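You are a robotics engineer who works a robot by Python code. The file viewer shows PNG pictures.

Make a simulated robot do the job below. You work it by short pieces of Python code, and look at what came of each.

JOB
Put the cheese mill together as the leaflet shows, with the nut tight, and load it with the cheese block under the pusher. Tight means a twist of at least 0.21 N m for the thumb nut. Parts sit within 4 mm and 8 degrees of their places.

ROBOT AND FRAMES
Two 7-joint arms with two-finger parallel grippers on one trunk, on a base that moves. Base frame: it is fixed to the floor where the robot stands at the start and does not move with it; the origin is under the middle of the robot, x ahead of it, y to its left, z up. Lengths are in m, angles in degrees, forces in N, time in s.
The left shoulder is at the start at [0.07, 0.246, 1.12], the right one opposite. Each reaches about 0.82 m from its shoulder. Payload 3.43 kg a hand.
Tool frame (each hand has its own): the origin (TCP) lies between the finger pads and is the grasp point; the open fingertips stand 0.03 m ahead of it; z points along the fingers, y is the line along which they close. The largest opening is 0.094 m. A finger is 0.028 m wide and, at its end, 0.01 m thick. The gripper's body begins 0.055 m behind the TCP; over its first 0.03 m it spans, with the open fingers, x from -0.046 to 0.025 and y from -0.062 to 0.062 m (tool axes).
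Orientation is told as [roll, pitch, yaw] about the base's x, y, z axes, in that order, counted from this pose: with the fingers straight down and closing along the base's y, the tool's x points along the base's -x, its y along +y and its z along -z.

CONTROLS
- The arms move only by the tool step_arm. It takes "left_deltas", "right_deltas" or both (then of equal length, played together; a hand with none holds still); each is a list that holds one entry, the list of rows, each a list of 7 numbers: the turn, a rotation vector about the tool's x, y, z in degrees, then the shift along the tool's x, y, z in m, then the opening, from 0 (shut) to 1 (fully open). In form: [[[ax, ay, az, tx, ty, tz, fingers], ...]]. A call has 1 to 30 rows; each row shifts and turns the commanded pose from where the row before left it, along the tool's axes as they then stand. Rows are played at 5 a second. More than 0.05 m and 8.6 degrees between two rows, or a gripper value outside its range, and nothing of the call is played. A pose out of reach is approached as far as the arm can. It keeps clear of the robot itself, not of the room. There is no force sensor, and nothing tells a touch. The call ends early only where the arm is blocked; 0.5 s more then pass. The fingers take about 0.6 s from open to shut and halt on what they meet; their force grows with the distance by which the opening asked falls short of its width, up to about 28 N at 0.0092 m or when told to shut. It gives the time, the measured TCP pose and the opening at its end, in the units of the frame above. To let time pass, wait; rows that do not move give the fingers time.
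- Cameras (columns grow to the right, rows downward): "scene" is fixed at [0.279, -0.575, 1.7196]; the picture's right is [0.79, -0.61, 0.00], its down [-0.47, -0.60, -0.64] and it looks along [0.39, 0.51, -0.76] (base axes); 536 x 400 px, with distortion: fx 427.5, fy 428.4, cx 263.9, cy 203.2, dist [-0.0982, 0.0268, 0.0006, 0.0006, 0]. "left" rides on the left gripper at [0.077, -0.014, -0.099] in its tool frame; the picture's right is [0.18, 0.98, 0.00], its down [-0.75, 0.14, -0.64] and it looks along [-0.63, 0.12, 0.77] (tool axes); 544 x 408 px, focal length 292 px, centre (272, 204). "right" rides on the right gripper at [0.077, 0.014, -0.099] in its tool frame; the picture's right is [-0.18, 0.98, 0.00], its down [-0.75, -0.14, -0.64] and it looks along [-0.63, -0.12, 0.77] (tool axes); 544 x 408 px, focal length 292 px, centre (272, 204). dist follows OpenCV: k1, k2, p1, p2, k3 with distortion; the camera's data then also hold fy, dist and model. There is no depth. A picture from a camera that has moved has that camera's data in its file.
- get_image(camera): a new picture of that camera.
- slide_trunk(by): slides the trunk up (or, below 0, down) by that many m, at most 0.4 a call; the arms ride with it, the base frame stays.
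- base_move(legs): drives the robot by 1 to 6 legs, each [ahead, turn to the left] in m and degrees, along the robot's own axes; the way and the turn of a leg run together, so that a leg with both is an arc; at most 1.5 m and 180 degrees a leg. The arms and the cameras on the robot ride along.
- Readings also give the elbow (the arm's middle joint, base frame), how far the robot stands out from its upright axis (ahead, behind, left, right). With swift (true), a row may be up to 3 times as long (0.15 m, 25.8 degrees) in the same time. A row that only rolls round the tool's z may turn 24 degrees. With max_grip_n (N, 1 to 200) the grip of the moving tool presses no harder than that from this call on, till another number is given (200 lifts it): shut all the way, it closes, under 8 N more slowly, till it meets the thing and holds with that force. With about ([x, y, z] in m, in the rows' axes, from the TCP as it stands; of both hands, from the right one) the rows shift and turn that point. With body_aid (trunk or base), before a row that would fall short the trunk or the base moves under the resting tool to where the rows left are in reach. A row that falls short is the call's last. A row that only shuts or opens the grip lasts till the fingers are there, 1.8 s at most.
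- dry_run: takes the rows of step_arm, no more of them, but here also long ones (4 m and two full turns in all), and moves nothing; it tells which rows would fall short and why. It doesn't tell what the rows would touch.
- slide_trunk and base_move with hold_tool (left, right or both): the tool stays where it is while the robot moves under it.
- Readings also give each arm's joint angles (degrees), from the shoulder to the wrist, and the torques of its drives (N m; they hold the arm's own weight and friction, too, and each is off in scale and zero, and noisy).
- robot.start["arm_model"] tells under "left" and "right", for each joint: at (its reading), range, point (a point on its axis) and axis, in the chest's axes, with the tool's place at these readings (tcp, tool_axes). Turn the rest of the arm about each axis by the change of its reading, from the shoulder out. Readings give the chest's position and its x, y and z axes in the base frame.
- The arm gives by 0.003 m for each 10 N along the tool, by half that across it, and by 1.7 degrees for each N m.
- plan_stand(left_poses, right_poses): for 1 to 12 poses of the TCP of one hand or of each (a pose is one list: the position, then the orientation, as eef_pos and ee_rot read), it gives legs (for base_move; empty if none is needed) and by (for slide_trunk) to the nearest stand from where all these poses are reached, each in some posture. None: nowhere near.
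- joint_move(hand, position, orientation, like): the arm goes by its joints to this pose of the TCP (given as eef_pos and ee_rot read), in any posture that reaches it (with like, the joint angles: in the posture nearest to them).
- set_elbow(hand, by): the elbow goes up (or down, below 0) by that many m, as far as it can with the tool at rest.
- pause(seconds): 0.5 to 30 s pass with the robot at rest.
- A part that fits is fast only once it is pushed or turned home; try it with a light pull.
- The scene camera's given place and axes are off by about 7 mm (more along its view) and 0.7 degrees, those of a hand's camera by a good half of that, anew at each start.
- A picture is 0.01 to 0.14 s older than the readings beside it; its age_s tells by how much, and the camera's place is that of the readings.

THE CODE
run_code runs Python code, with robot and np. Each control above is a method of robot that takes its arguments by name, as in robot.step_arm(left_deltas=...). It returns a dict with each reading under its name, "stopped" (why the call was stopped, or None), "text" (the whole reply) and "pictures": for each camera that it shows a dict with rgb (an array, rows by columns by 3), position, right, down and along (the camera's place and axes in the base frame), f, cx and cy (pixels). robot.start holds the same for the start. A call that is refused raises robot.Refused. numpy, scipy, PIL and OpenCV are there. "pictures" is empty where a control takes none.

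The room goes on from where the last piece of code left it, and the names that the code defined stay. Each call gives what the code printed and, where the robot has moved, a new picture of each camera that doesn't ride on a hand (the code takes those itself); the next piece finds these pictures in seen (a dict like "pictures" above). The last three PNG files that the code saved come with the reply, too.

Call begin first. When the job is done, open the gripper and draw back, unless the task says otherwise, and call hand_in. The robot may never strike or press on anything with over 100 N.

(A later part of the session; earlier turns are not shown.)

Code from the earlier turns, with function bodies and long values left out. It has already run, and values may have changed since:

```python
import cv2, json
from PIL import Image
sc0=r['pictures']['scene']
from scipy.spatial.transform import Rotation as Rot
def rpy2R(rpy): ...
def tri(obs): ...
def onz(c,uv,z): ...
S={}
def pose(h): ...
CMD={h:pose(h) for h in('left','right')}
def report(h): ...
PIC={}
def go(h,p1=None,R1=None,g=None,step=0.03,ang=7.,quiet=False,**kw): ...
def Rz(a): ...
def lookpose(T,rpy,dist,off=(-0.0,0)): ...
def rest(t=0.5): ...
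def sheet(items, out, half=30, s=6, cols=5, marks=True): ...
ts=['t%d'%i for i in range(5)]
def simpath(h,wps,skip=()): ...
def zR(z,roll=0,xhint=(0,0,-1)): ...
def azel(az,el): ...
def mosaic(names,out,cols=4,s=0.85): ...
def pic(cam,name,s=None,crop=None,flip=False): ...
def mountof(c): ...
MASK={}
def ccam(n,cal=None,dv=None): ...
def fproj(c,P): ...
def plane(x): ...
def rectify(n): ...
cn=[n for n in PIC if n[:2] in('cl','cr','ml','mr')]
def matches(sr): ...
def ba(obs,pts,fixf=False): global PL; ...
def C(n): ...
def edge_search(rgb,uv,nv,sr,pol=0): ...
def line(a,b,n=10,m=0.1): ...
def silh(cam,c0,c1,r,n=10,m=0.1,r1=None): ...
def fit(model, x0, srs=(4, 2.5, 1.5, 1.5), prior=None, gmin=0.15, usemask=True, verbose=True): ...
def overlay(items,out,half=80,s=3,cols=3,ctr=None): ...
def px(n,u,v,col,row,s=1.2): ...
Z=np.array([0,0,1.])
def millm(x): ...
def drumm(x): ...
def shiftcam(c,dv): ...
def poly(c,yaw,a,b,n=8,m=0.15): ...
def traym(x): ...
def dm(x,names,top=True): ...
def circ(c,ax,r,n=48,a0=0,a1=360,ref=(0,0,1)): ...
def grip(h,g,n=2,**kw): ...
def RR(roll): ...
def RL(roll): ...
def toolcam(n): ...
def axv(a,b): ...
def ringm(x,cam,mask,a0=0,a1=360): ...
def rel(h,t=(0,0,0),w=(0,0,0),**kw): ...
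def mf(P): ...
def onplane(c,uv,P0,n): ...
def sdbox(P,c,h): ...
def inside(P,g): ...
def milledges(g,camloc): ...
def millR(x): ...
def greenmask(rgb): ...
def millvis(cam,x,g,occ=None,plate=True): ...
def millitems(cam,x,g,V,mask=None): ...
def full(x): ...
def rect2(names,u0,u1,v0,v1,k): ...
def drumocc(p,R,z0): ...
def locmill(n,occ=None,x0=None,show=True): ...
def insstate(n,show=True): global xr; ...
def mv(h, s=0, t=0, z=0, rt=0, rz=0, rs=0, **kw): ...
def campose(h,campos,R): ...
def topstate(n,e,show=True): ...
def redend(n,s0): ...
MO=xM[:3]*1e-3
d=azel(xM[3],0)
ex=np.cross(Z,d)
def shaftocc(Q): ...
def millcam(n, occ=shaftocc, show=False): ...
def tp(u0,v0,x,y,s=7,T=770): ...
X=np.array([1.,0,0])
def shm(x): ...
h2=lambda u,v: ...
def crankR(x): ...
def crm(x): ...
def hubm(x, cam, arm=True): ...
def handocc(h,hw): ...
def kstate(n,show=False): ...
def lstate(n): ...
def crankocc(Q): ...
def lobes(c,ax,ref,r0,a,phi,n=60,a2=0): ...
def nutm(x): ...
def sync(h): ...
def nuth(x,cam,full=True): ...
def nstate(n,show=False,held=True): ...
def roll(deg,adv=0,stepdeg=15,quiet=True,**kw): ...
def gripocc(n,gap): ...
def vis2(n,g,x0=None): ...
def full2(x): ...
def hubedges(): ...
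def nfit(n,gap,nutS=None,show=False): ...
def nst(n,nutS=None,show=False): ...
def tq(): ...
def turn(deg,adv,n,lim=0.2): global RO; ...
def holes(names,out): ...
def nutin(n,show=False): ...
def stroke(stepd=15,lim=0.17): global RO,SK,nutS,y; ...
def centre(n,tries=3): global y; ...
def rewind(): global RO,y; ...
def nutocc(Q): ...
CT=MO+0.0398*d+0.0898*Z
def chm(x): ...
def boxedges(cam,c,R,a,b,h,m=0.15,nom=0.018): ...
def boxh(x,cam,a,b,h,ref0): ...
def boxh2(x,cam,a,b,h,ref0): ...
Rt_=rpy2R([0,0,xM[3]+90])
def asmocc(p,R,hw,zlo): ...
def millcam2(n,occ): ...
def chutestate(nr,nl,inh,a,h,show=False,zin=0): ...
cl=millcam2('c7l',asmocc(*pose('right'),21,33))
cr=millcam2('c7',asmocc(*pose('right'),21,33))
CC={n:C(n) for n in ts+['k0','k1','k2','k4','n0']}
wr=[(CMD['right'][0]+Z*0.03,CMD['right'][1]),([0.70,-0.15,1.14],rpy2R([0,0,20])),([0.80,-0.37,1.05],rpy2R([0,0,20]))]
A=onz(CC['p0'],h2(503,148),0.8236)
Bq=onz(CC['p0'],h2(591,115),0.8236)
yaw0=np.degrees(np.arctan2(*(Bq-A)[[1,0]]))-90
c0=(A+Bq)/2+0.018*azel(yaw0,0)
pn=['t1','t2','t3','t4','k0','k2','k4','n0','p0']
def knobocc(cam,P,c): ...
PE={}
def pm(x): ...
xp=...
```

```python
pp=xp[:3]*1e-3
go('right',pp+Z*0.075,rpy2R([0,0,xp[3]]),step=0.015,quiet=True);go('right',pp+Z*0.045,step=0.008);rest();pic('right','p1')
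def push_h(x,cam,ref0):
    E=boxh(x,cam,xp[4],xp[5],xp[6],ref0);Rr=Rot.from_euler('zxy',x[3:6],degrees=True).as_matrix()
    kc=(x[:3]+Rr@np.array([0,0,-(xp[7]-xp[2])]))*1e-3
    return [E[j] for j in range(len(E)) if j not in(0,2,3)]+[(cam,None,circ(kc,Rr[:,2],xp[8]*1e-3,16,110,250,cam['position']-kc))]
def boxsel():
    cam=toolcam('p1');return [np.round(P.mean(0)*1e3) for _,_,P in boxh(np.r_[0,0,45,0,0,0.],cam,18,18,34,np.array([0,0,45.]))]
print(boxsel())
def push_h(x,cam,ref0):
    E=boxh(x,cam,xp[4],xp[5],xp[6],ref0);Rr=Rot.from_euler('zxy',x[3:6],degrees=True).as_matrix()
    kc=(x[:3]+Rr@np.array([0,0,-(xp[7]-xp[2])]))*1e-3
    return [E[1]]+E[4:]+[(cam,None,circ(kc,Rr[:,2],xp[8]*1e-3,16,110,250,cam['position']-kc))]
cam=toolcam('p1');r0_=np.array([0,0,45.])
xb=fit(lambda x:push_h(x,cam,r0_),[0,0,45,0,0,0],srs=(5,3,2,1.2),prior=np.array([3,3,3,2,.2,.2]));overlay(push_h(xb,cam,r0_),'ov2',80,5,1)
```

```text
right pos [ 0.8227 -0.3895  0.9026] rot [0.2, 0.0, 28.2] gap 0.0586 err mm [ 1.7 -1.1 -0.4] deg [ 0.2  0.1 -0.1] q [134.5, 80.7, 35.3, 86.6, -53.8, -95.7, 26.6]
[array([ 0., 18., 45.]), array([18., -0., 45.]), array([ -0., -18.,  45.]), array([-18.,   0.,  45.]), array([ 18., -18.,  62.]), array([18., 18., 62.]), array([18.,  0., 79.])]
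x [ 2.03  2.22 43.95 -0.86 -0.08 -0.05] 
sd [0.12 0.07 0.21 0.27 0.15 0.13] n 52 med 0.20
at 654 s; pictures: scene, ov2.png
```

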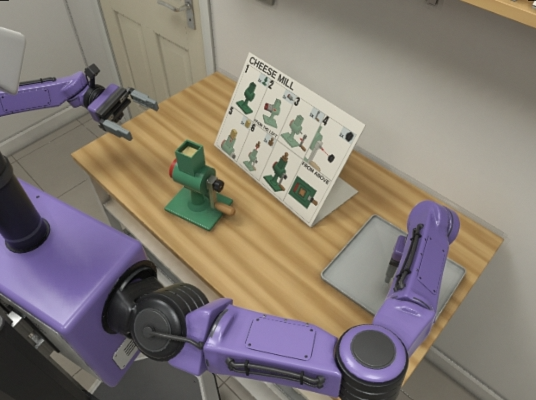

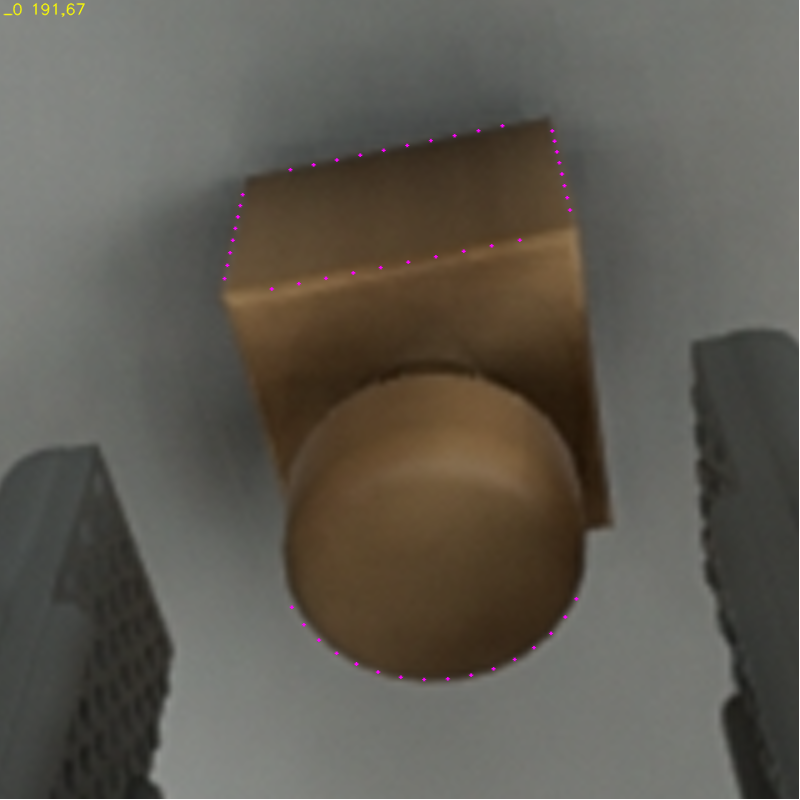

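```python
rel('right',(1.8,2.0,8),(0,0,-0.5),step=0.004,quiet=True);rel('right',(0,0,16),step=0.004)
grip('right',0.5);grip('right',0,max_grip_n=15)
rel('right',(0,0,-15),step=0.004,quiet=True);rel('right',(0,0,-70),step=0.012);rest();pic('right','p2')
cam=toolcam('p2');r0_=np.array([0,0,20.])
xb=fit(lambda x:push_h(x,cam,r0_),[0,0,20,0,0,0],srs=(5,3,2,1.2),prior=np.array([3,1,3,1,.2,.3]));overlay(push_h(xb,cam,r0_),'ov2',80,5,1)
assert 0.034<S['right_finger_gap']<0.04 and abs(xb[2]-20)<4
sync('right');tgt=CT+Z*(0.015+(xb[2]+34)*1e-3)-Rt_@np.array([xb[0],xb[1],0])*1e-3
wr=[([0.78,-0.33,1.08],rpy2R([0,0,23])),([0.70,-0.15,1.15],rpy2R([0,0,23])),(tgt+Z*0.04,Rt_),(tgt,Rt_)]
for w in wr[:3]:go('right',*w,step=0.02,quiet=True)
rest();sync('right');go('right',*wr[3],step=0.008);rest();pic('right','p3',2);pic('left','p3l')
cam=toolcam('p3');xb2=fit(lambda x:push_h(x,cam,r0_),xb,srs=(3,2,1.2),prior=np.array([3,1,3,1,.2,.3]))
INH=(xb[:3]+xb2[:3])/2;e=chutestate('p3','p3l',INH,18.7,34,True)
```

```text
right pos [ 0.8214 -0.3873  0.8791] rot [0.1, -0.1, 28.7] gap 0.0586 err mm [2.9 0.2 0.1] deg [ 0.1 -0.  -0.1] q [131.6, 79.8, 34.1, 86.5, -55.4, -90.3, 24.1]
right pos [ 0.8217 -0.3873  0.8786] rot [0.1, -0.1, 28.7] gap 0.0468 err mm [ 3.2  0.2 -0.4] deg [ 0.1 -0.  -0.1] q [131.5, 79.7, 34.0, 86.3, -55.3, -90.1, 24.0]
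right pos [ 0.8219 -0.3873  0.8793] rot [0.1, 0.0, 28.7] gap 0.0368 err mm [3.4 0.2 0.3] deg [ 0.1  0.  -0.1] q [131.6, 79.7, 34.0, 86.3, -55.2, -90.2, 24.0]
right pos [ 0.8211 -0.3868  0.9645] rot [0.1, -0.1, 28.7] gap 0.0368 err mm [2.6 0.7 0.5] deg [ 0.1 -0.  -0.1] q [138.7, 81.6, 41.2, 87.1, -48.4, -109.3, 33.1]
x [ 2.1  -0.15 20.07 -0.05 -0.06  0.31] 
sd [0.11 0.07 0.17 0.27 0.14 0.14] n 49 med 0.11
right pos [0.5974 0.1236 1.1034] rot [-0.1, 0.0, 23.6] gap 0.0368 err mm [-2.   0.   0.3] deg [-0.1 -0.   0.3] q [137.9, 8.2, 60.6, 84.5, -11.0, -96.5, 88.4]
x [ 2.92 -0.07 19.28 -0.02 -0.12 -0.49] 
sd [0.12 0.07 0.17 0.26 0.14 0.15] n 51 med 0.23
right cam: bottom centre rel. chute [-1.6  -0.85 14.27] yaw 0.45 tilt [0.08 0.01] | left cam t,z [-1.15 13.92] mill [581.1 158.4 944.6 -66.8] [580.5 160.2 946.3 -66.7]
at 673 s; pictures: scene, ov2.png, p3.png, ov.png
```

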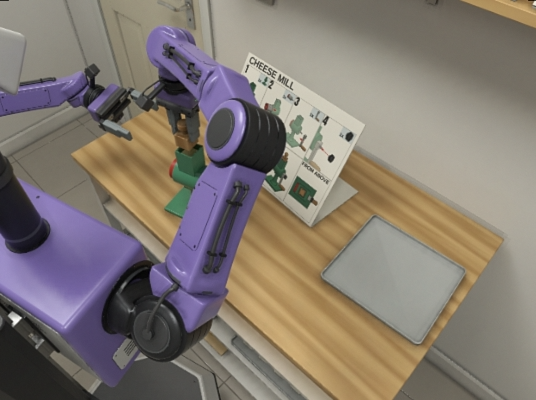

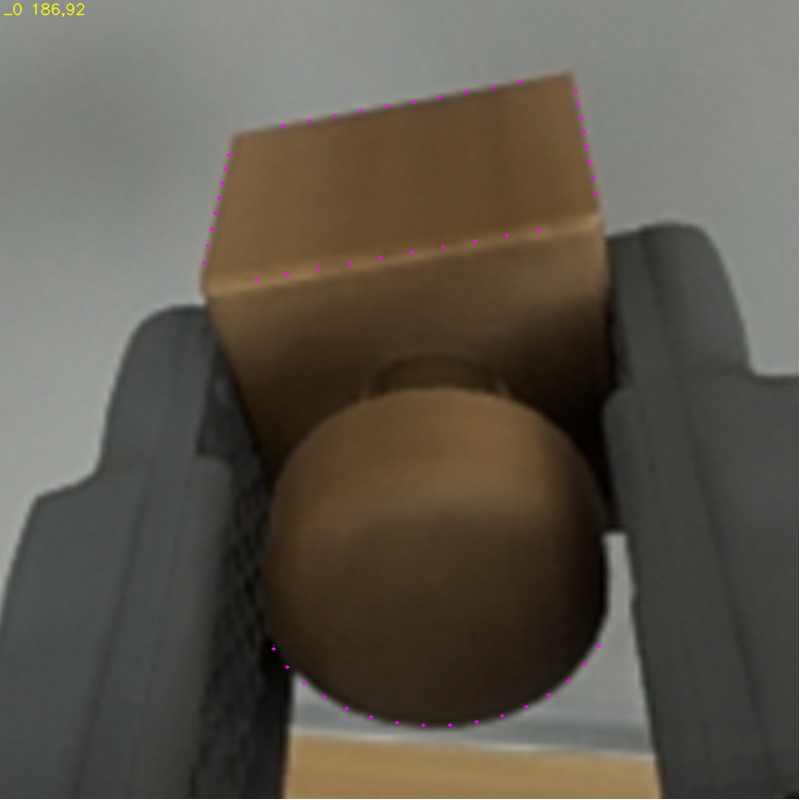

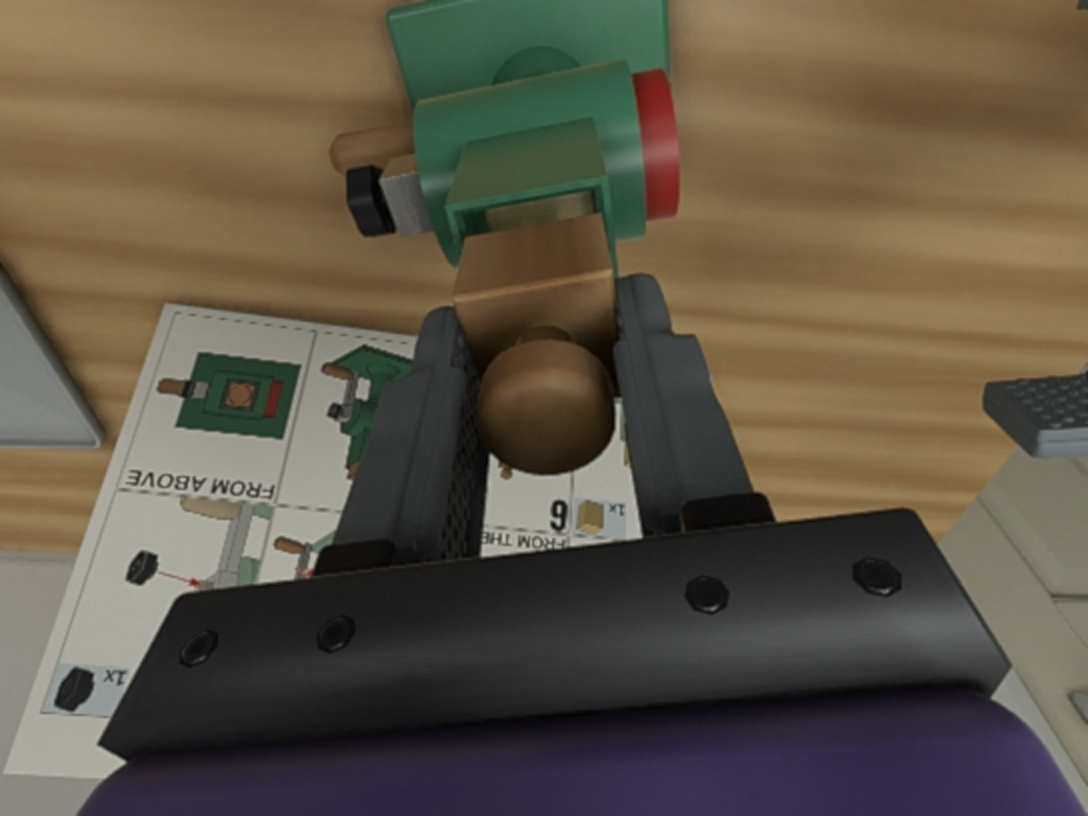

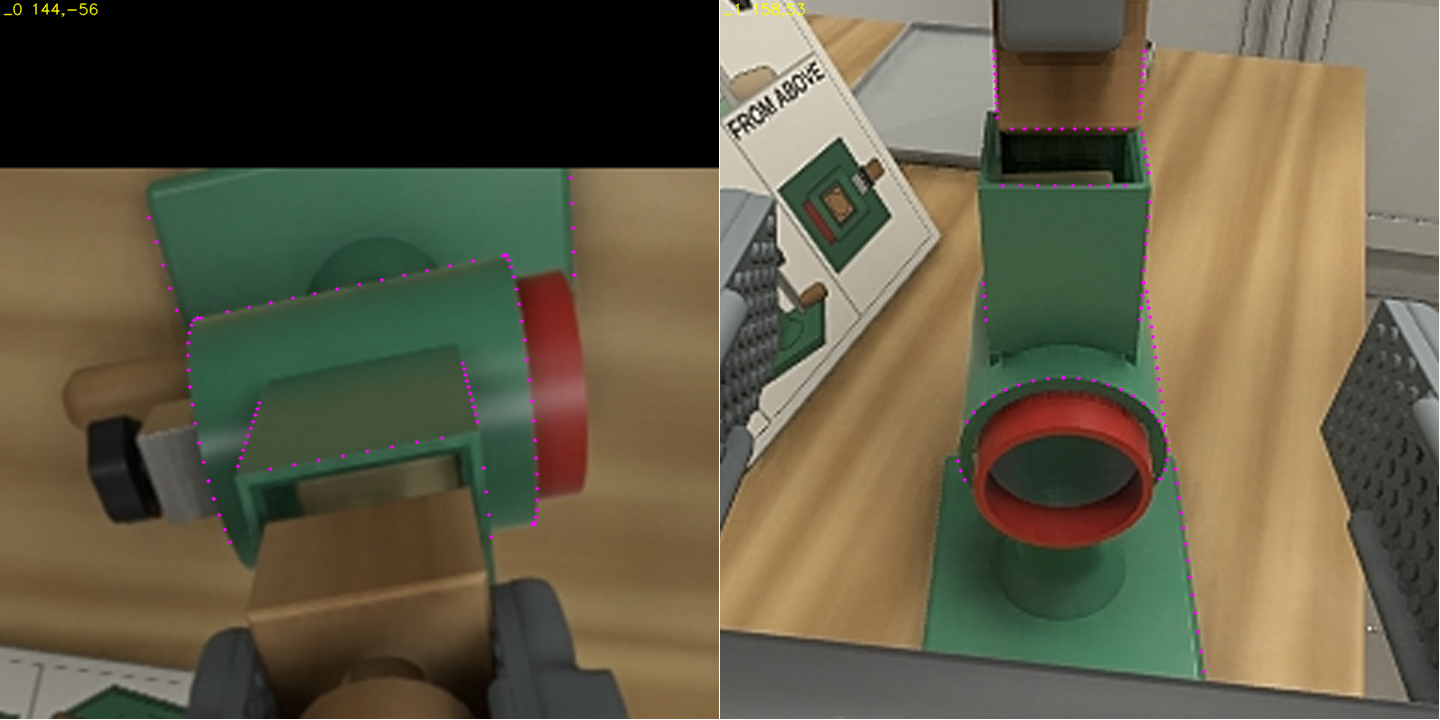

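```python
mv('right',-e[0],-e[1],-11,rz=-0.4,step=0.003,quiet=True);rest();pic('right','p4');pic('left','p4l');e=chutestate('p4','p4l',INH,18.7,34)
for k in range(4):
    if abs(e[:2]).max()<0.6:break
    mv('right',-0.7*e[0],-0.7*e[1],0,quiet=True);rest();pic('right','p4');pic('left','p4l');e=chutestate('p4','p4l',INH,18.7,34)
assert abs(e[:2]).max()<1.0
mv('right',0,0,-8-e[2],step=0.001);rest();pic('right','p5',2);pic('left','p5l');e=chutestate('p5','p5l',INH,18.7,34);print(S['right_joint torques'])
cam=toolcam('p5');xb2=fit(lambda x:push_h(x,cam,r0_)[:1]+push_h(x,cam,r0_)[-1:],xb,srs=(3,2,1.2),prior=np.array([3,1,3,1,.2,.3]))
sheet([('p4l',(272,90)),('p5l',(272,90))],'sh',50,6,2)
```

```text
right cam: bottom centre rel. chute [0.71 0.31 4.14] yaw -0.16 tilt [0.12 0.05] | left cam t,z [0.2  3.36] mill [580.6 157.7 945.5 -66.6] [580.6 160.2 946.3 -66.6]
right cam: bottom centre rel. chute [0.69 0.26 4.15] yaw -0.12 tilt [0.12 0.06] | left cam t,z [0.16 3.4 ] mill [580.6 157.7 945.5 -66.7] [580.5 160.1 946.4 -66.6]
right cam: bottom centre rel. chute [-0.36 -0.12  4.95] yaw -0.19 tilt [0.04 0.15] | left cam t,z [-0.04  3.34] mill [580.8 158.2 943.8 -66.5] [580.6 160.  946.3 -66.6]
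right pos [0.5977 0.123  1.0806] rot [-0.1, -0.1, 23.1] gap 0.0368 err mm [-2.7 -0.3  1.5] deg [-0.1 -0.1  0.2] q [136.1, 8.6, 60.1, 86.6, -14.4, -93.1, 88.5]
right cam: bottom centre rel. chute [-0.73 -0.04 -7.79] yaw 0.0 tilt [0.08 0.02] | left cam t,z [-0.04 -7.79] mill [581.3 157.6 943.3 -66.7] [580.7 159.7 945.8 -66.6]
[14.66, 3.7, 5.5, -6.13, 0.06, -0.08, 0.03]
x [ 3.44 -0.08 18.88  0.43 -0.08  0.22] 
sd [0.13 0.13 0.17 0.36 0.2  0.3 ] n 26 med 0.25
at 680 s; pictures: scene, p5.png, sh.png
```

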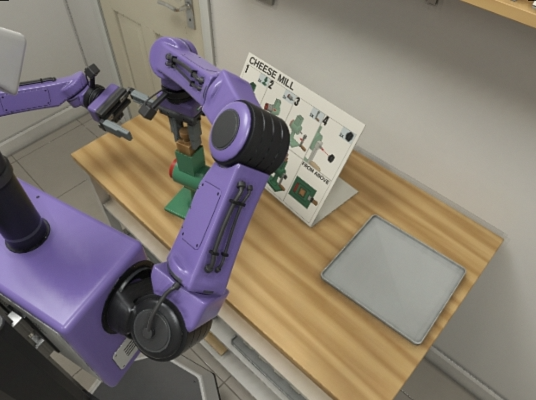

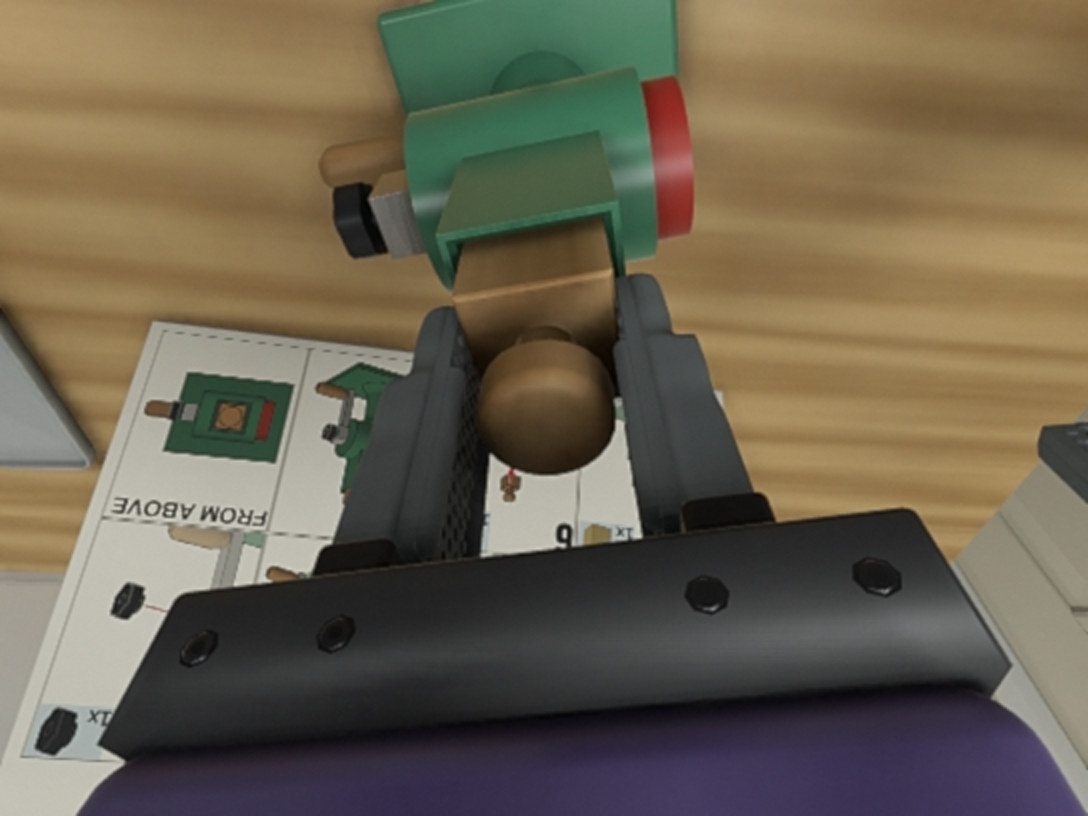

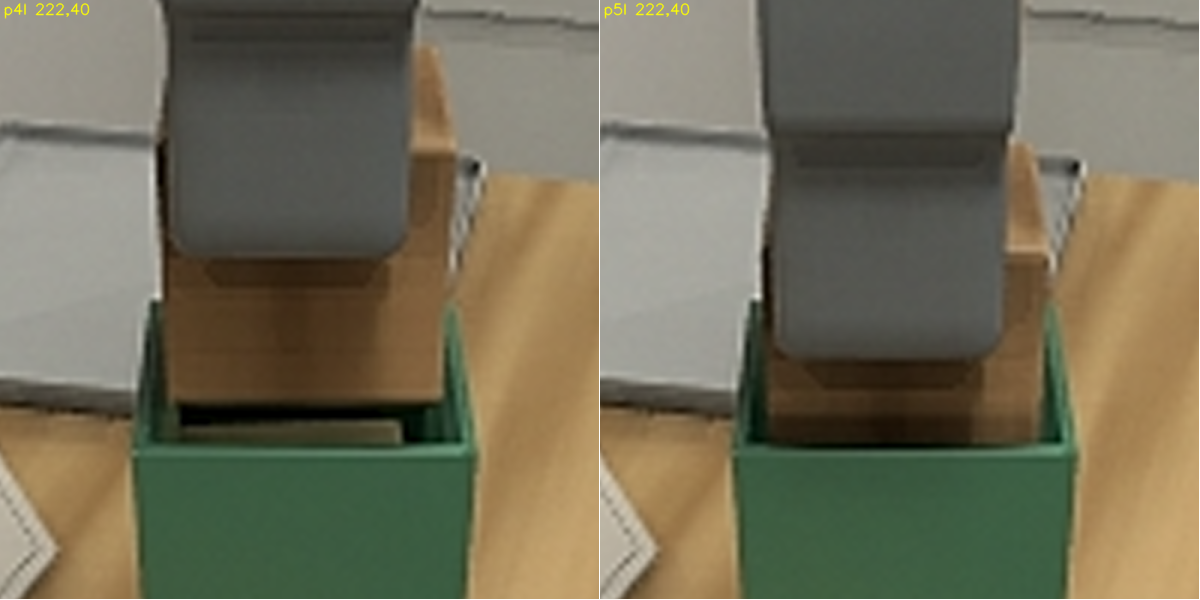

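```python
mv('right',0.4,0,-9,step=0.001);rest();pic('right','p6');pic('left','p6l');e=chutestate('p6','p6l',INH,18.7,34);print(S['right_joint torques'])
grip('right',0.6);rest();pic('left','p7l')
mv('right',0,0,25,step=0.005,quiet=True);mv('right',0,0,45,step=0.012,quiet=True);mv('right',0,35,0,step=0.015,g=1);rest();pic('right','p8',2);pic('left','p8l',2)
sheet([(n,(272,85)) for n in('p6l','p7l','p8l')],'sh',55,5,3)
```

```text
right pos [0.5988 0.1216 1.074 ] rot [-0.1, -0.1, 23.1] gap 0.0368 err mm [-1.8 -1.4  3.9] deg [-0.1 -0.1  0.2] q [135.8, 8.7, 59.6, 87.3, -15.1, -92.0, 88.2]
right cam: bottom centre rel. chute [  0.3   -0.66 -14.04] yaw -0.31 tilt [0.19 0.09] | left cam t,z [  0.06 -14.04] mill [580.8 158.1 945.5 -66.5] [581.9 158.8 943.1 -66.7]
[11.92, 2.12, 4.03, -4.63, 0.11, 0.1, 0.05]
right pos [0.5982 0.1222 1.0704] rot [-0.1, -0.1, 23.1] gap 0.0567 err mm [-2.4 -0.8  0.3] deg [-0.1 -0.1  0.2] q [135.7, 8.7, 59.5, 87.7, -15.5, -91.5, 88.2]
right pos [0.6293 0.1394 1.1408] rot [-0.2, 0.0, 23.1] gap 0.0941 err mm [-3.5  2.7  0.7] deg [-0.2 -0.1  0.2] q [135.8, 4.2, 61.1, 70.2, -5.6, -107.0, 87.6]
at 688 s; pictures: scene, p8.png, p8l.png, sh.png
```

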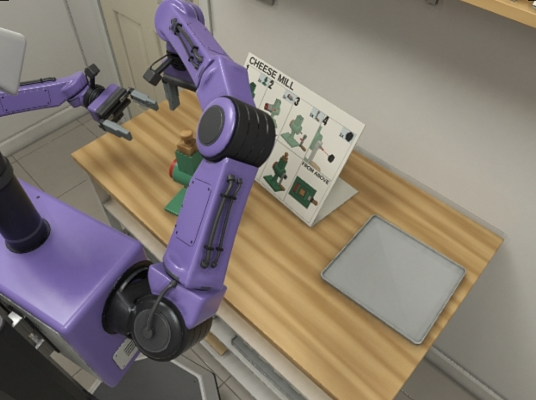

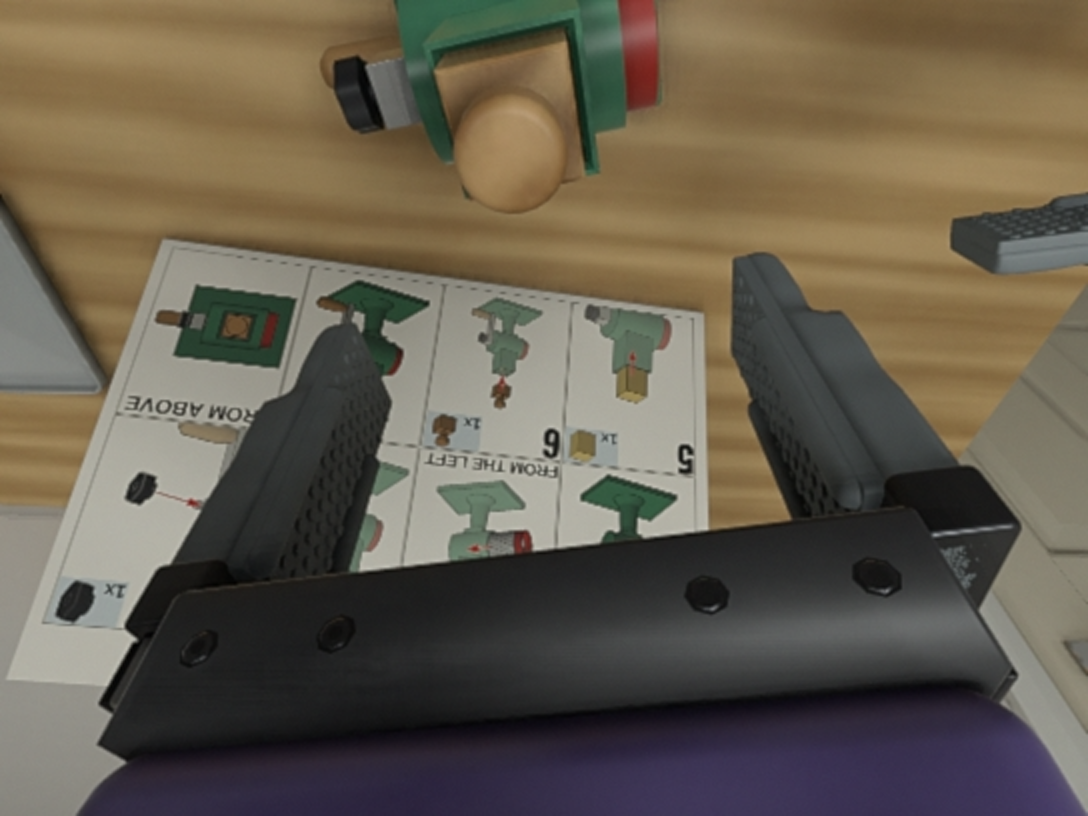

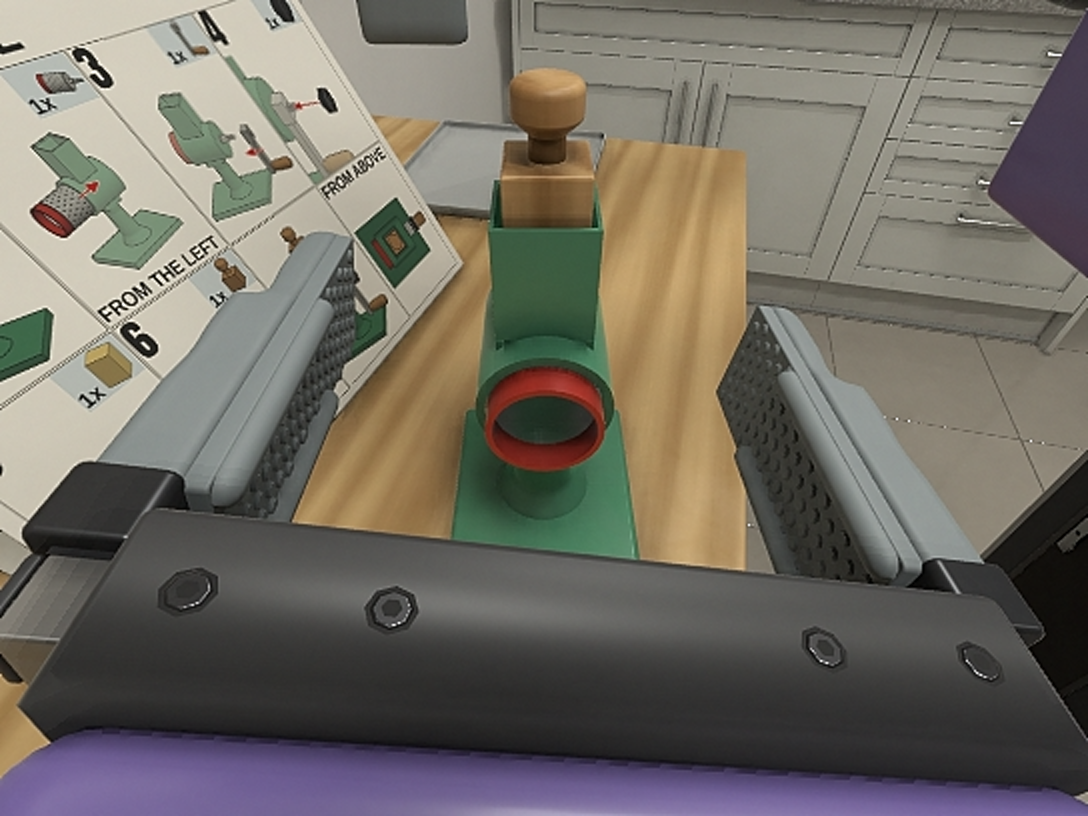

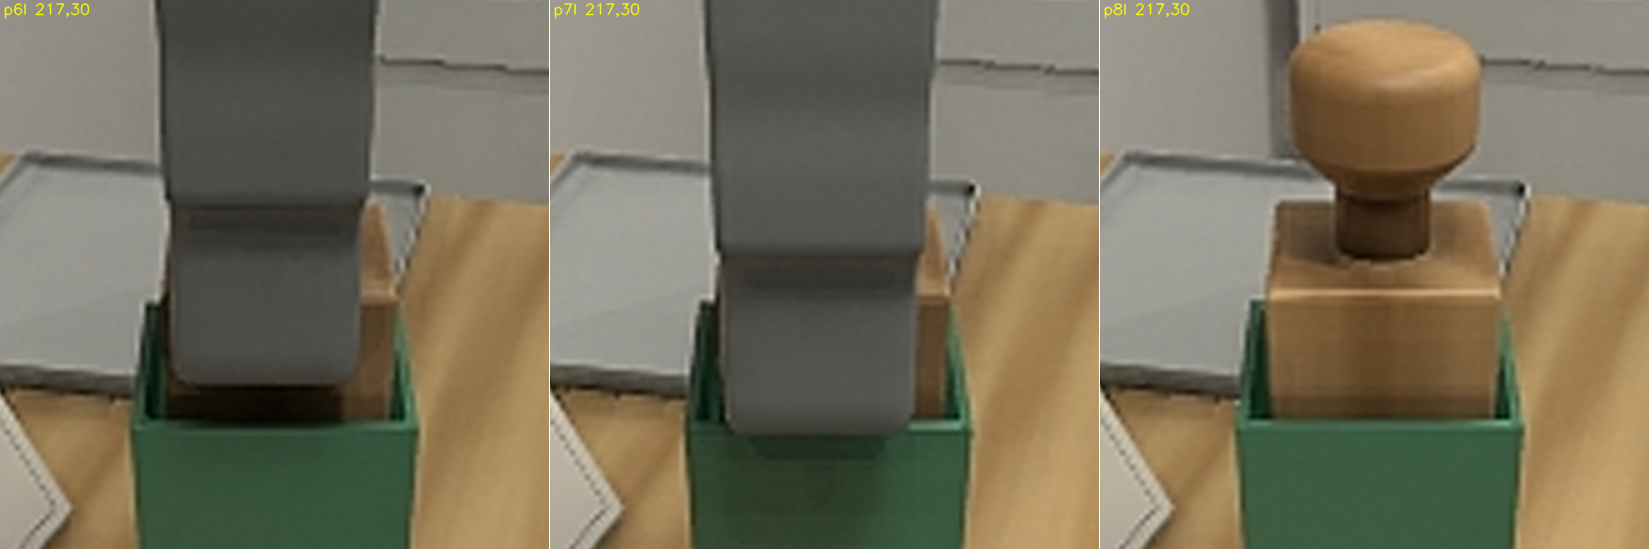

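```python
sync('right');sync('left')
Tc=MO+0.05*d+0.03*Z
wr=[(CMD['right'][0]+Z*0.02+0.05*d,CMD['right'][1]),([0.66,-0.06,1.14],zR(azel(90,55),70)),lookpose(Tc,zR(azel(95,15),90),0.2,(-0.03,0))]
simpath('right',wr)
wl=[lookpose(Tc-0.02*d,zR(azel(-50,12),-90),0.2,(-0.03,0))];simpath('left',wl)
for w in wr:go('right',*w,step=0.02,quiet=True)
go('left',*wl[0],step=0.02,quiet=True)
rest();pic('right','z0');pic('left','z1')
Image.fromarray(cv2.resize(np.ascontiguousarray(np.rot90(PIC['z0']['rgb'],1)),None,fx=2,fy=2,interpolation=cv2.INTER_CUBIC)).save('z0r.png')
Image.fromarray(cv2.resize(np.ascontiguousarray(np.rot90(PIC['z1']['rgb'],-1)),None,fx=2,fy=2,interpolation=cv2.INTER_CUBIC)).save('z1r.png')
def finocc(Q):
    u=Q-MO;s=u@d;t=u@ex;z=u[...,2];r=np.hypot(t,z)
    return nutocc(Q)|((r<0.0295)&(s>-0.016)&(s<0.0))|((abs(s-0.04)<0.0195)&(abs(t)<0.0195)&(z>0.085)&(z<0.14))
FC={n:millcam2(n,finocc) for n in('z0','z1','p8','p8l')}
def finm(x):
    out=[]
    for n,c in FC.items():
        top=x[:3]*1e-3;E=poly(top,x[3],0.0186,0.0186,8)
        for k,P in enumerate(E):
            mid=P.mean(0)-top;u=c['position']-P;u/=np.linalg.norm(u,axis=1)[:,None]
            if n!='p8' and FACE[n][k]:out.append((c,None,P))
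        kc=top+Z*0.0272+np.array([x[4],x[5],0])*1e-3;out.append((c,None,circ(kc,Z,0.01507,16,110,250,c['position']-kc)))
        if n in('z1','p8l'):out+=[(c,None,circ(np.array([x[6],x[7],x[8]])*1e-3,X,0.029,24,100,260,c['position'])),(c,None,circ(np.array([x[6],x[7],x[8]])*1e-3,X,0.0258,16,-60,60,c['position']))]
    return out
top0=np.array([0.04,0,0.1085]);FACE={n:[(P.mean(0)-top0)@(c['position']-P.mean(0))>0 for P in poly(top0,0,.0186,.0186)] for n,c in FC.items()}
xfin=fit(finm,[40,0,108.5,0,0,0,-14.5,0,-0.8],srs=(3,2,1.5,1.2),prior=np.array([3,3,3,3,1,1,3,2,2]))
overlay(finm(xfin)+[it for c in FC.values() for it in c['items']],'ov',130,2,4)
```

```text
[0.649 0.093 1.16 ] [-0. -0. 23.] q [ 139.   12.   60.   75.   -5. -110.   86.] err 0.0000 clear 0.077 mill jump 4 elbow [ 0.54 -0.22  1.33]
[ 0.66 -0.06  1.14] [ 33. -11.  17.] q [145.  67.  60. 117. -29. -79.  72.] err 0.0001 clear 0.089 mill jump 12 elbow [ 0.53 -0.47  1.22]
[ 0.588 -0.082  1.026] [75. -0.  5.] q [130. 107.  43. 141. -32. -44.  38.] err 0.0001 clear 0.108 mill jump 12 elbow [ 0.42 -0.55  1.06]
[0.445 0.262 1.016] [-78.  -0.  40.] q [104. 103.  64. 135.  -9. -48.  17.] err 0.0000 clear 0.088 mill jump 10 elbow [-0.01  0.43  1.1 ]
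x [ 37.75   0.05 110.15  -0.11   1.39   0.17 -13.78   0.27  -1.27] 
sd [0.21 0.91 0.05 1.18 0.22 0.91 0.12 0.09 0.11] n 152 med 0.18
at 697 s; pictures: scene, z0r.png, z1r.png
```

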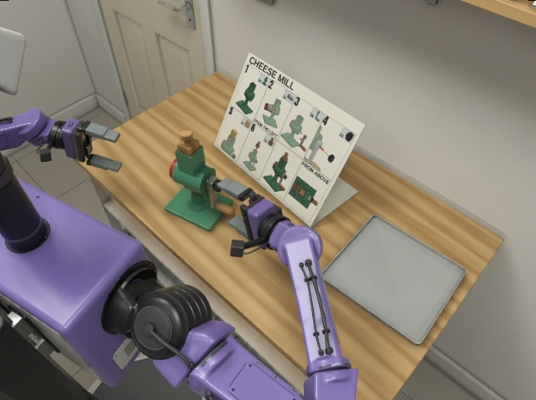

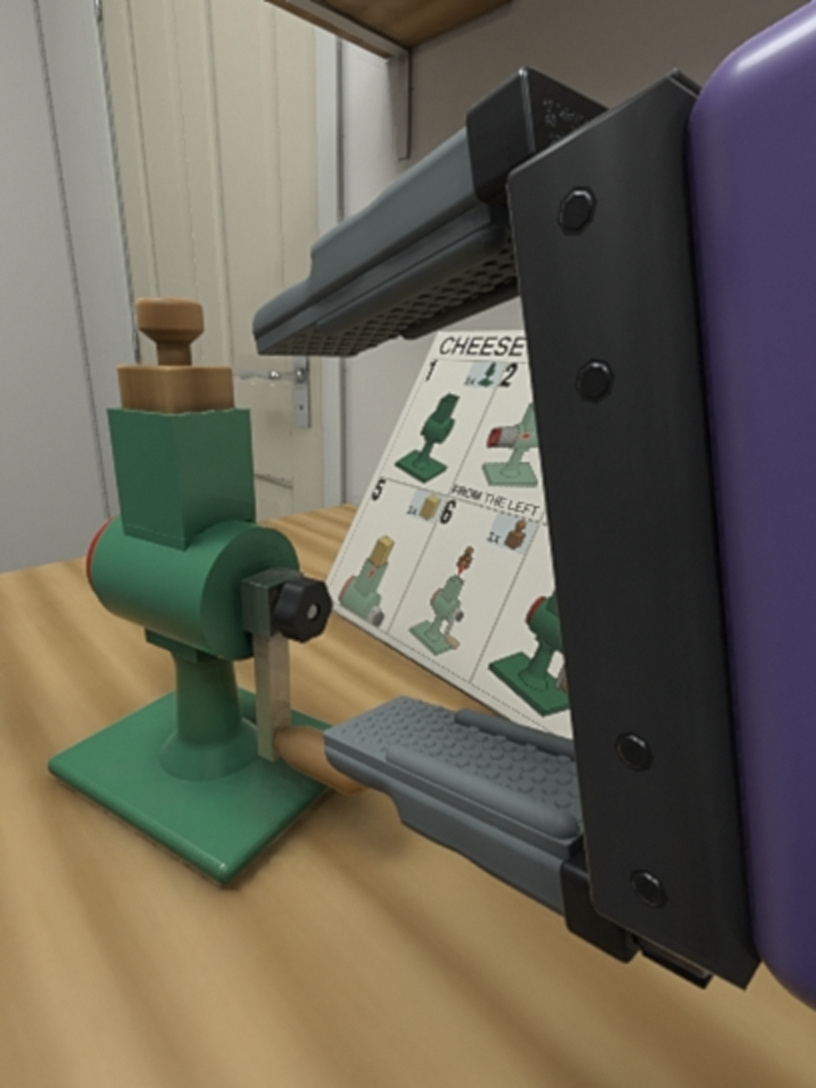

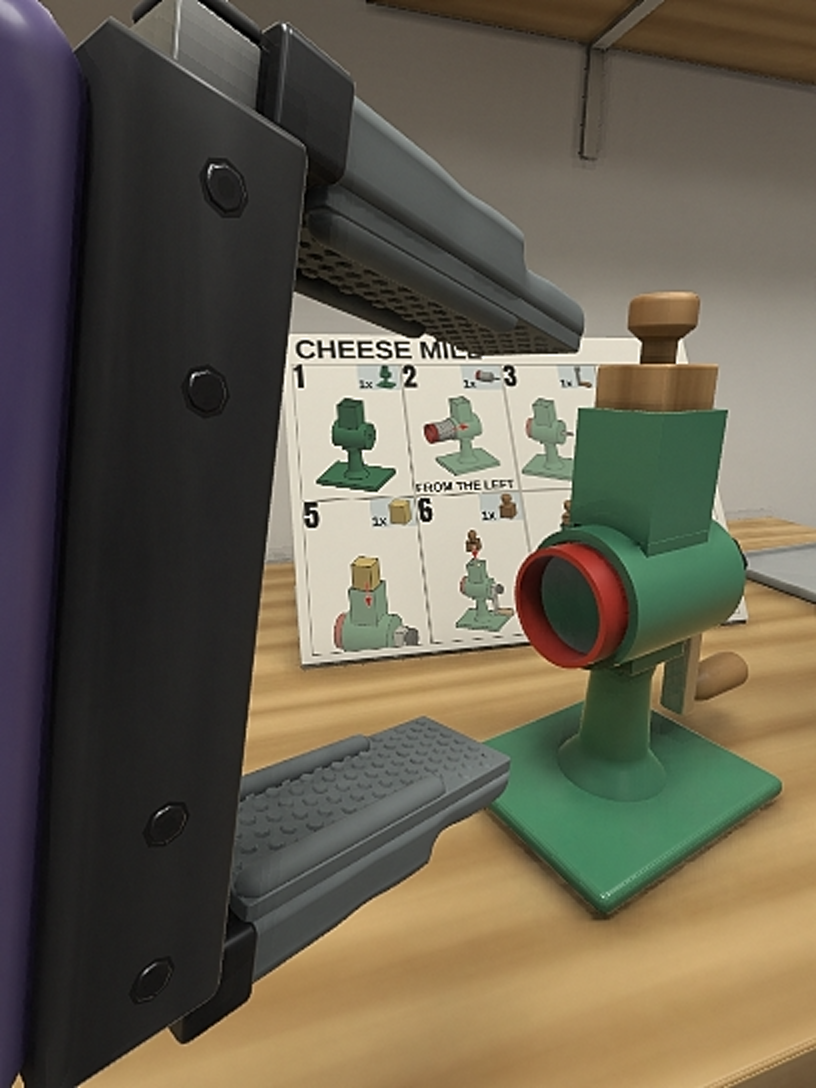

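```python
im=rect2([n for n in cn if n[0]=='c'],215,305,60,135,12)
im=np.clip(cv2.addWeighted(im.astype(float),2.2,cv2.GaussianBlur(im.astype(float),(0,0),9),-1.2,0)*1.5,0,255).astype(np.uint8)
Image.fromarray(im).save('leaf.png')
it=[]
for n in('z0','z1'):
    c=FC[n];pts=np.vstack(poly(np.array([0.0398,0,0.0898]),0,.0238,.0238,6,0)+poly(np.array([0.0398,0,0.108]),0,.0186,.0186,6,0))
    it.append((n,fproj(c,[0.04,0,0.105])[0],fproj(c,pts)))
sheet(it,'sh',42,10,2)
```

```text
at 697 s; pictures: leaf.png, sh.png
```

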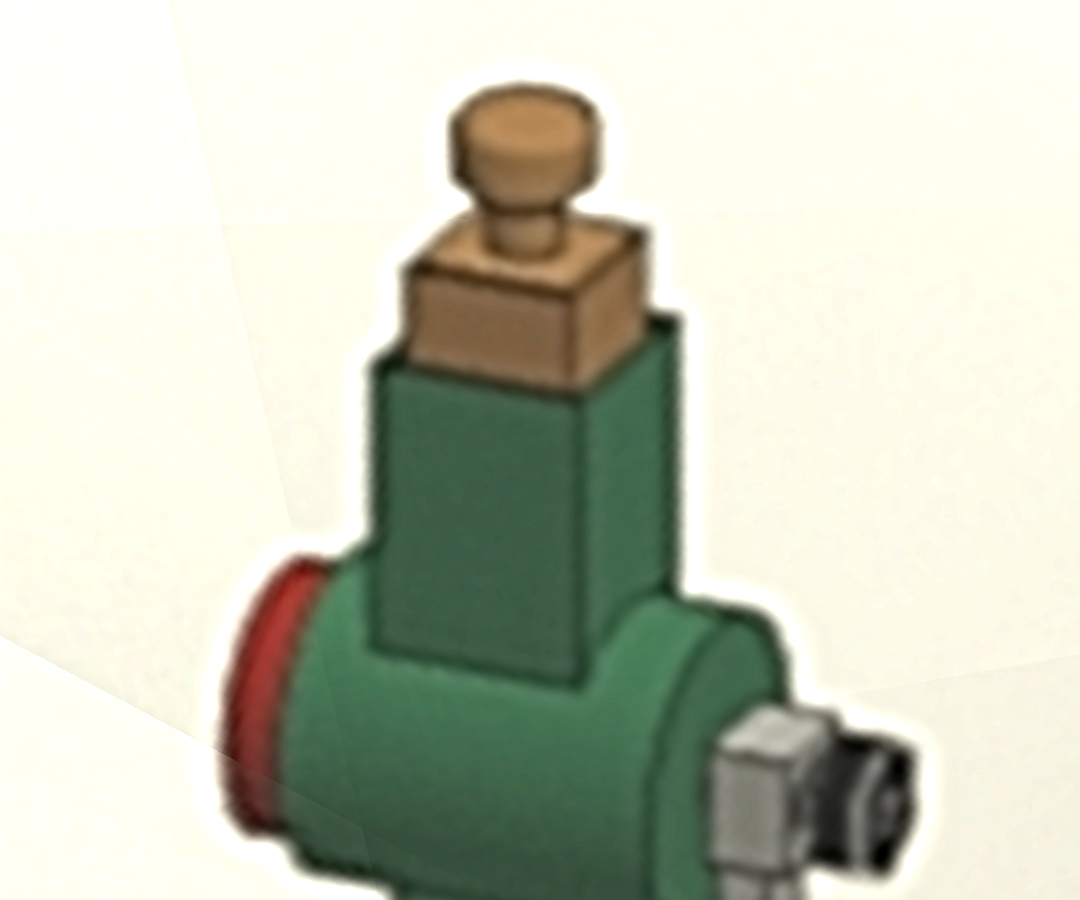

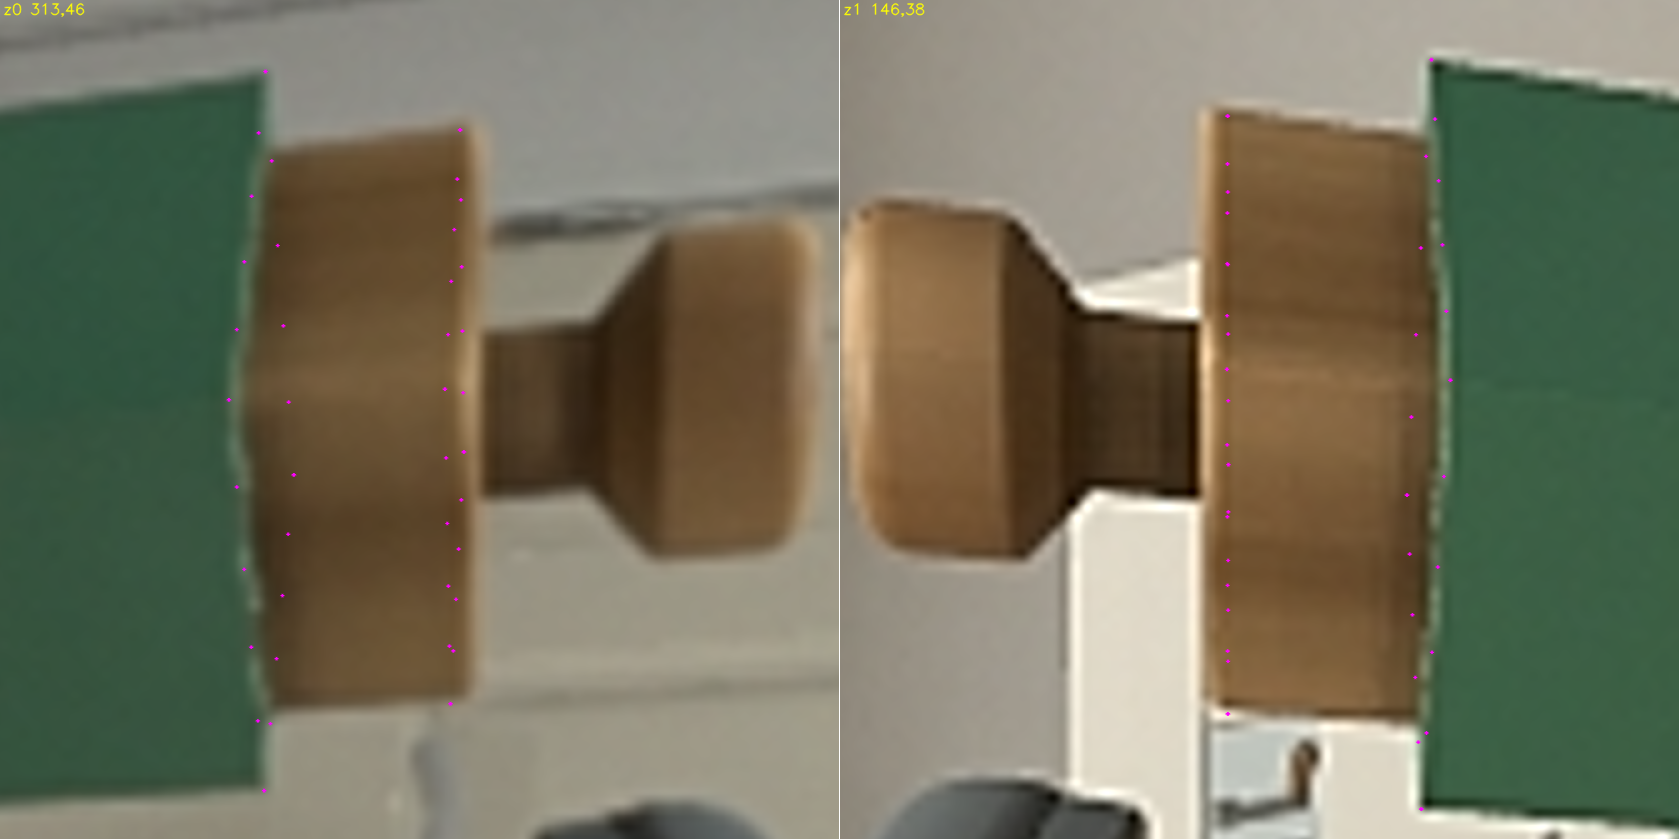

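```python
sync('right');sync('left')
wr=[(CMD['right'][0]+np.array([0.03,-0.04,0.06]),zR(azel(95,35),90)),([0.66,-0.30,1.12],rpy2R([0,0,24]))]
wl=[(CMD['left'][0]+np.array([0.0,0.03,0.06]),zR(azel(-50,35),-90)),([0.47,0.36,1.15],rpy2R([0,0,24]))]
simpath('right',wr);simpath('left',wl)
for w in wr:go('right',*w,g=1,step=0.02,quiet=True)
for w in wl:go('left',*w,g=1,step=0.02,quiet=True)
rest(3);report('left');report('right')
pic('scene','end');PIC['start']=sc0
Image.fromarray(cv2.resize(np.hstack([sc0['rgb'][40:360,130:500],PIC['end']['rgb'][40:360,130:500]]),None,fx=2.5,fy=2.5,interpolation=cv2.INTER_CUBIC)).save('cmp.png')
```

```text
[ 0.617 -0.125  1.084] [55.  0.  5.] q [130. 100.  67. 135. -31. -72.  72.] err 0.0002 clear 0.133 mill jump 19 elbow [ 0.45 -0.54  1.09]
[ 0.66 -0.3   1.12] [ 0.  0. 24.] q [ 168.   88.   45.  118.    1. -162.  106.] err 0.0056 clear 0.149 tray jump 35 elbow [ 0.48 -0.53  1.14]
[0.446 0.291 1.076] [-55.   0.  40.] q [105.  97.  88. 131. -26. -70.  63.] err 0.0000 clear 0.118 mill jump 26 elbow [0.02 0.44 1.12]
[0.47 0.36 1.15] [ 0.  0. 24.] q [ 123.   61.   87.  103.  -10. -144.  104.] err 0.0000 clear 0.134 mill jump 11 elbow [0.17 0.45 1.21]
left pos [0.4694 0.3607 1.1501] rot [-0.2, -0.1, 24.3] gap 0.0939 err mm [-0.6  0.7  0.1] deg [-0.1 -0.2  0.3] q [127.1, 61.4, 81.5, 104.2, -12.8, -139.4, 99.3]
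right pos [ 0.6633 -0.2969  1.1207] rot [0.3, 0.2, 23.8] gap 0.0941 err mm [3.3 3.1 0.7] deg [ 0.2  0.3 -0.2] q [139.1, 89.3, 73.9, 118.5, 3.2, -164.8, 108.9]
at 709 s; pictures: scene, cmp.png
```

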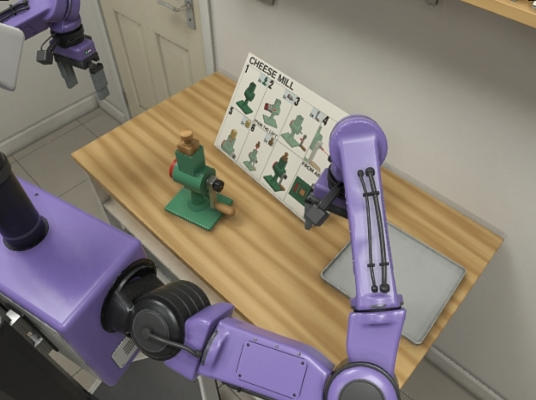

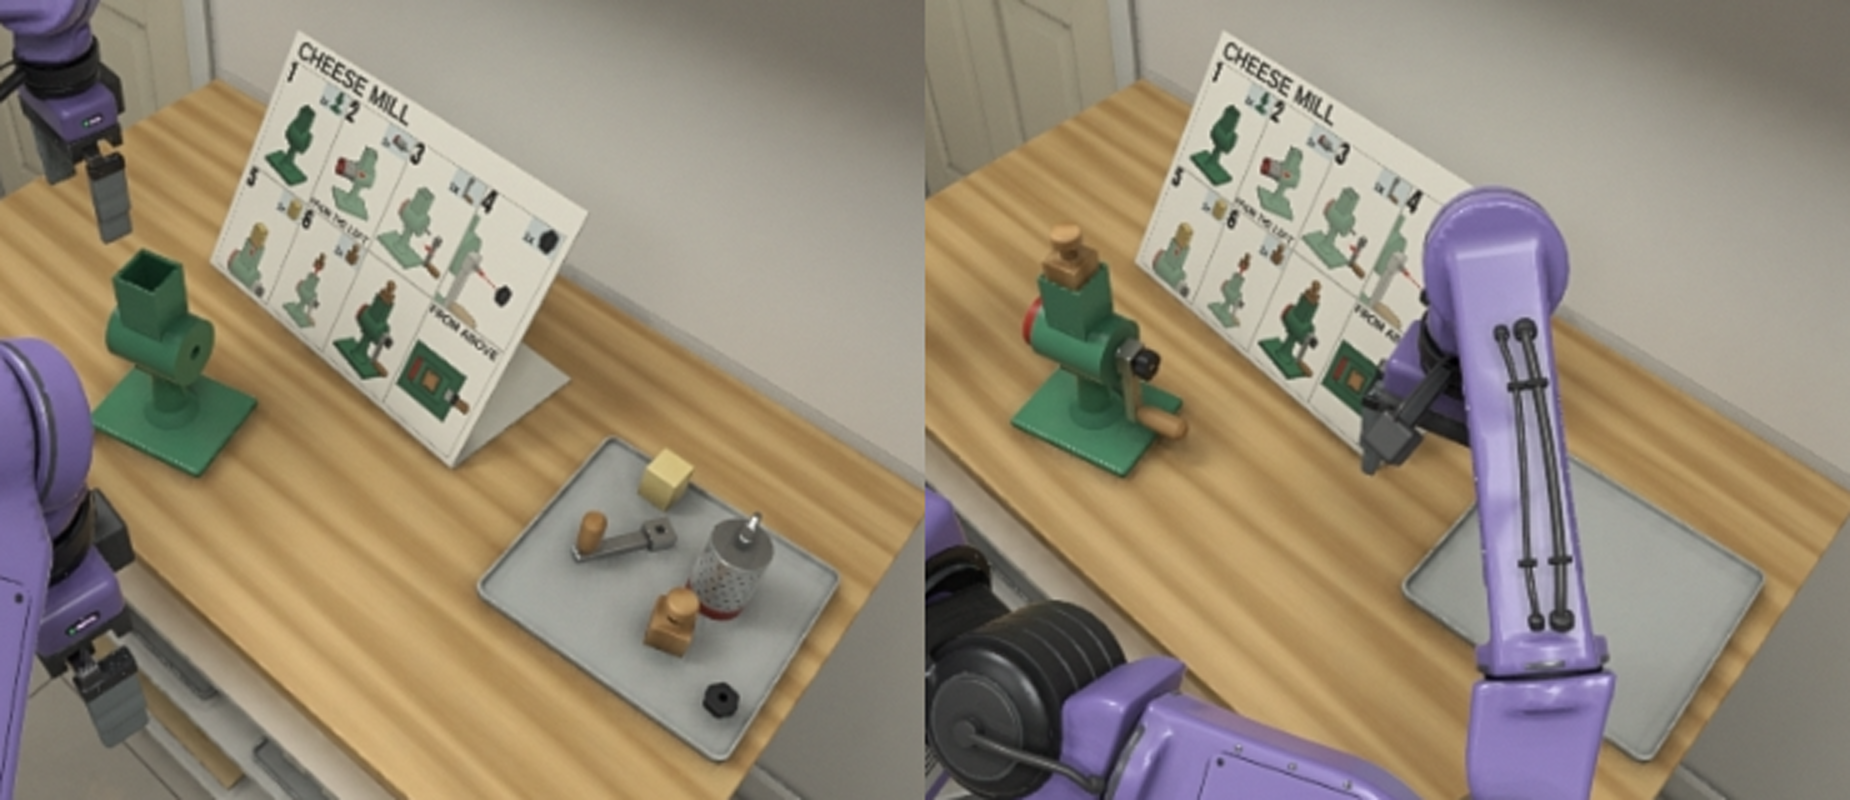

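```python
from PIL import Image
r = robot.get_image(camera="scene")
p = r["pictures"]["scene"]["rgb"]
Image.fromarray(p).resize((p.shape[1]*2, p.shape[0]*2), Image.LANCZOS).save("final_scene.png")
print(r["text"][:1500])
```

```text
taken
at 709 s; pictures: final_scene.png
```

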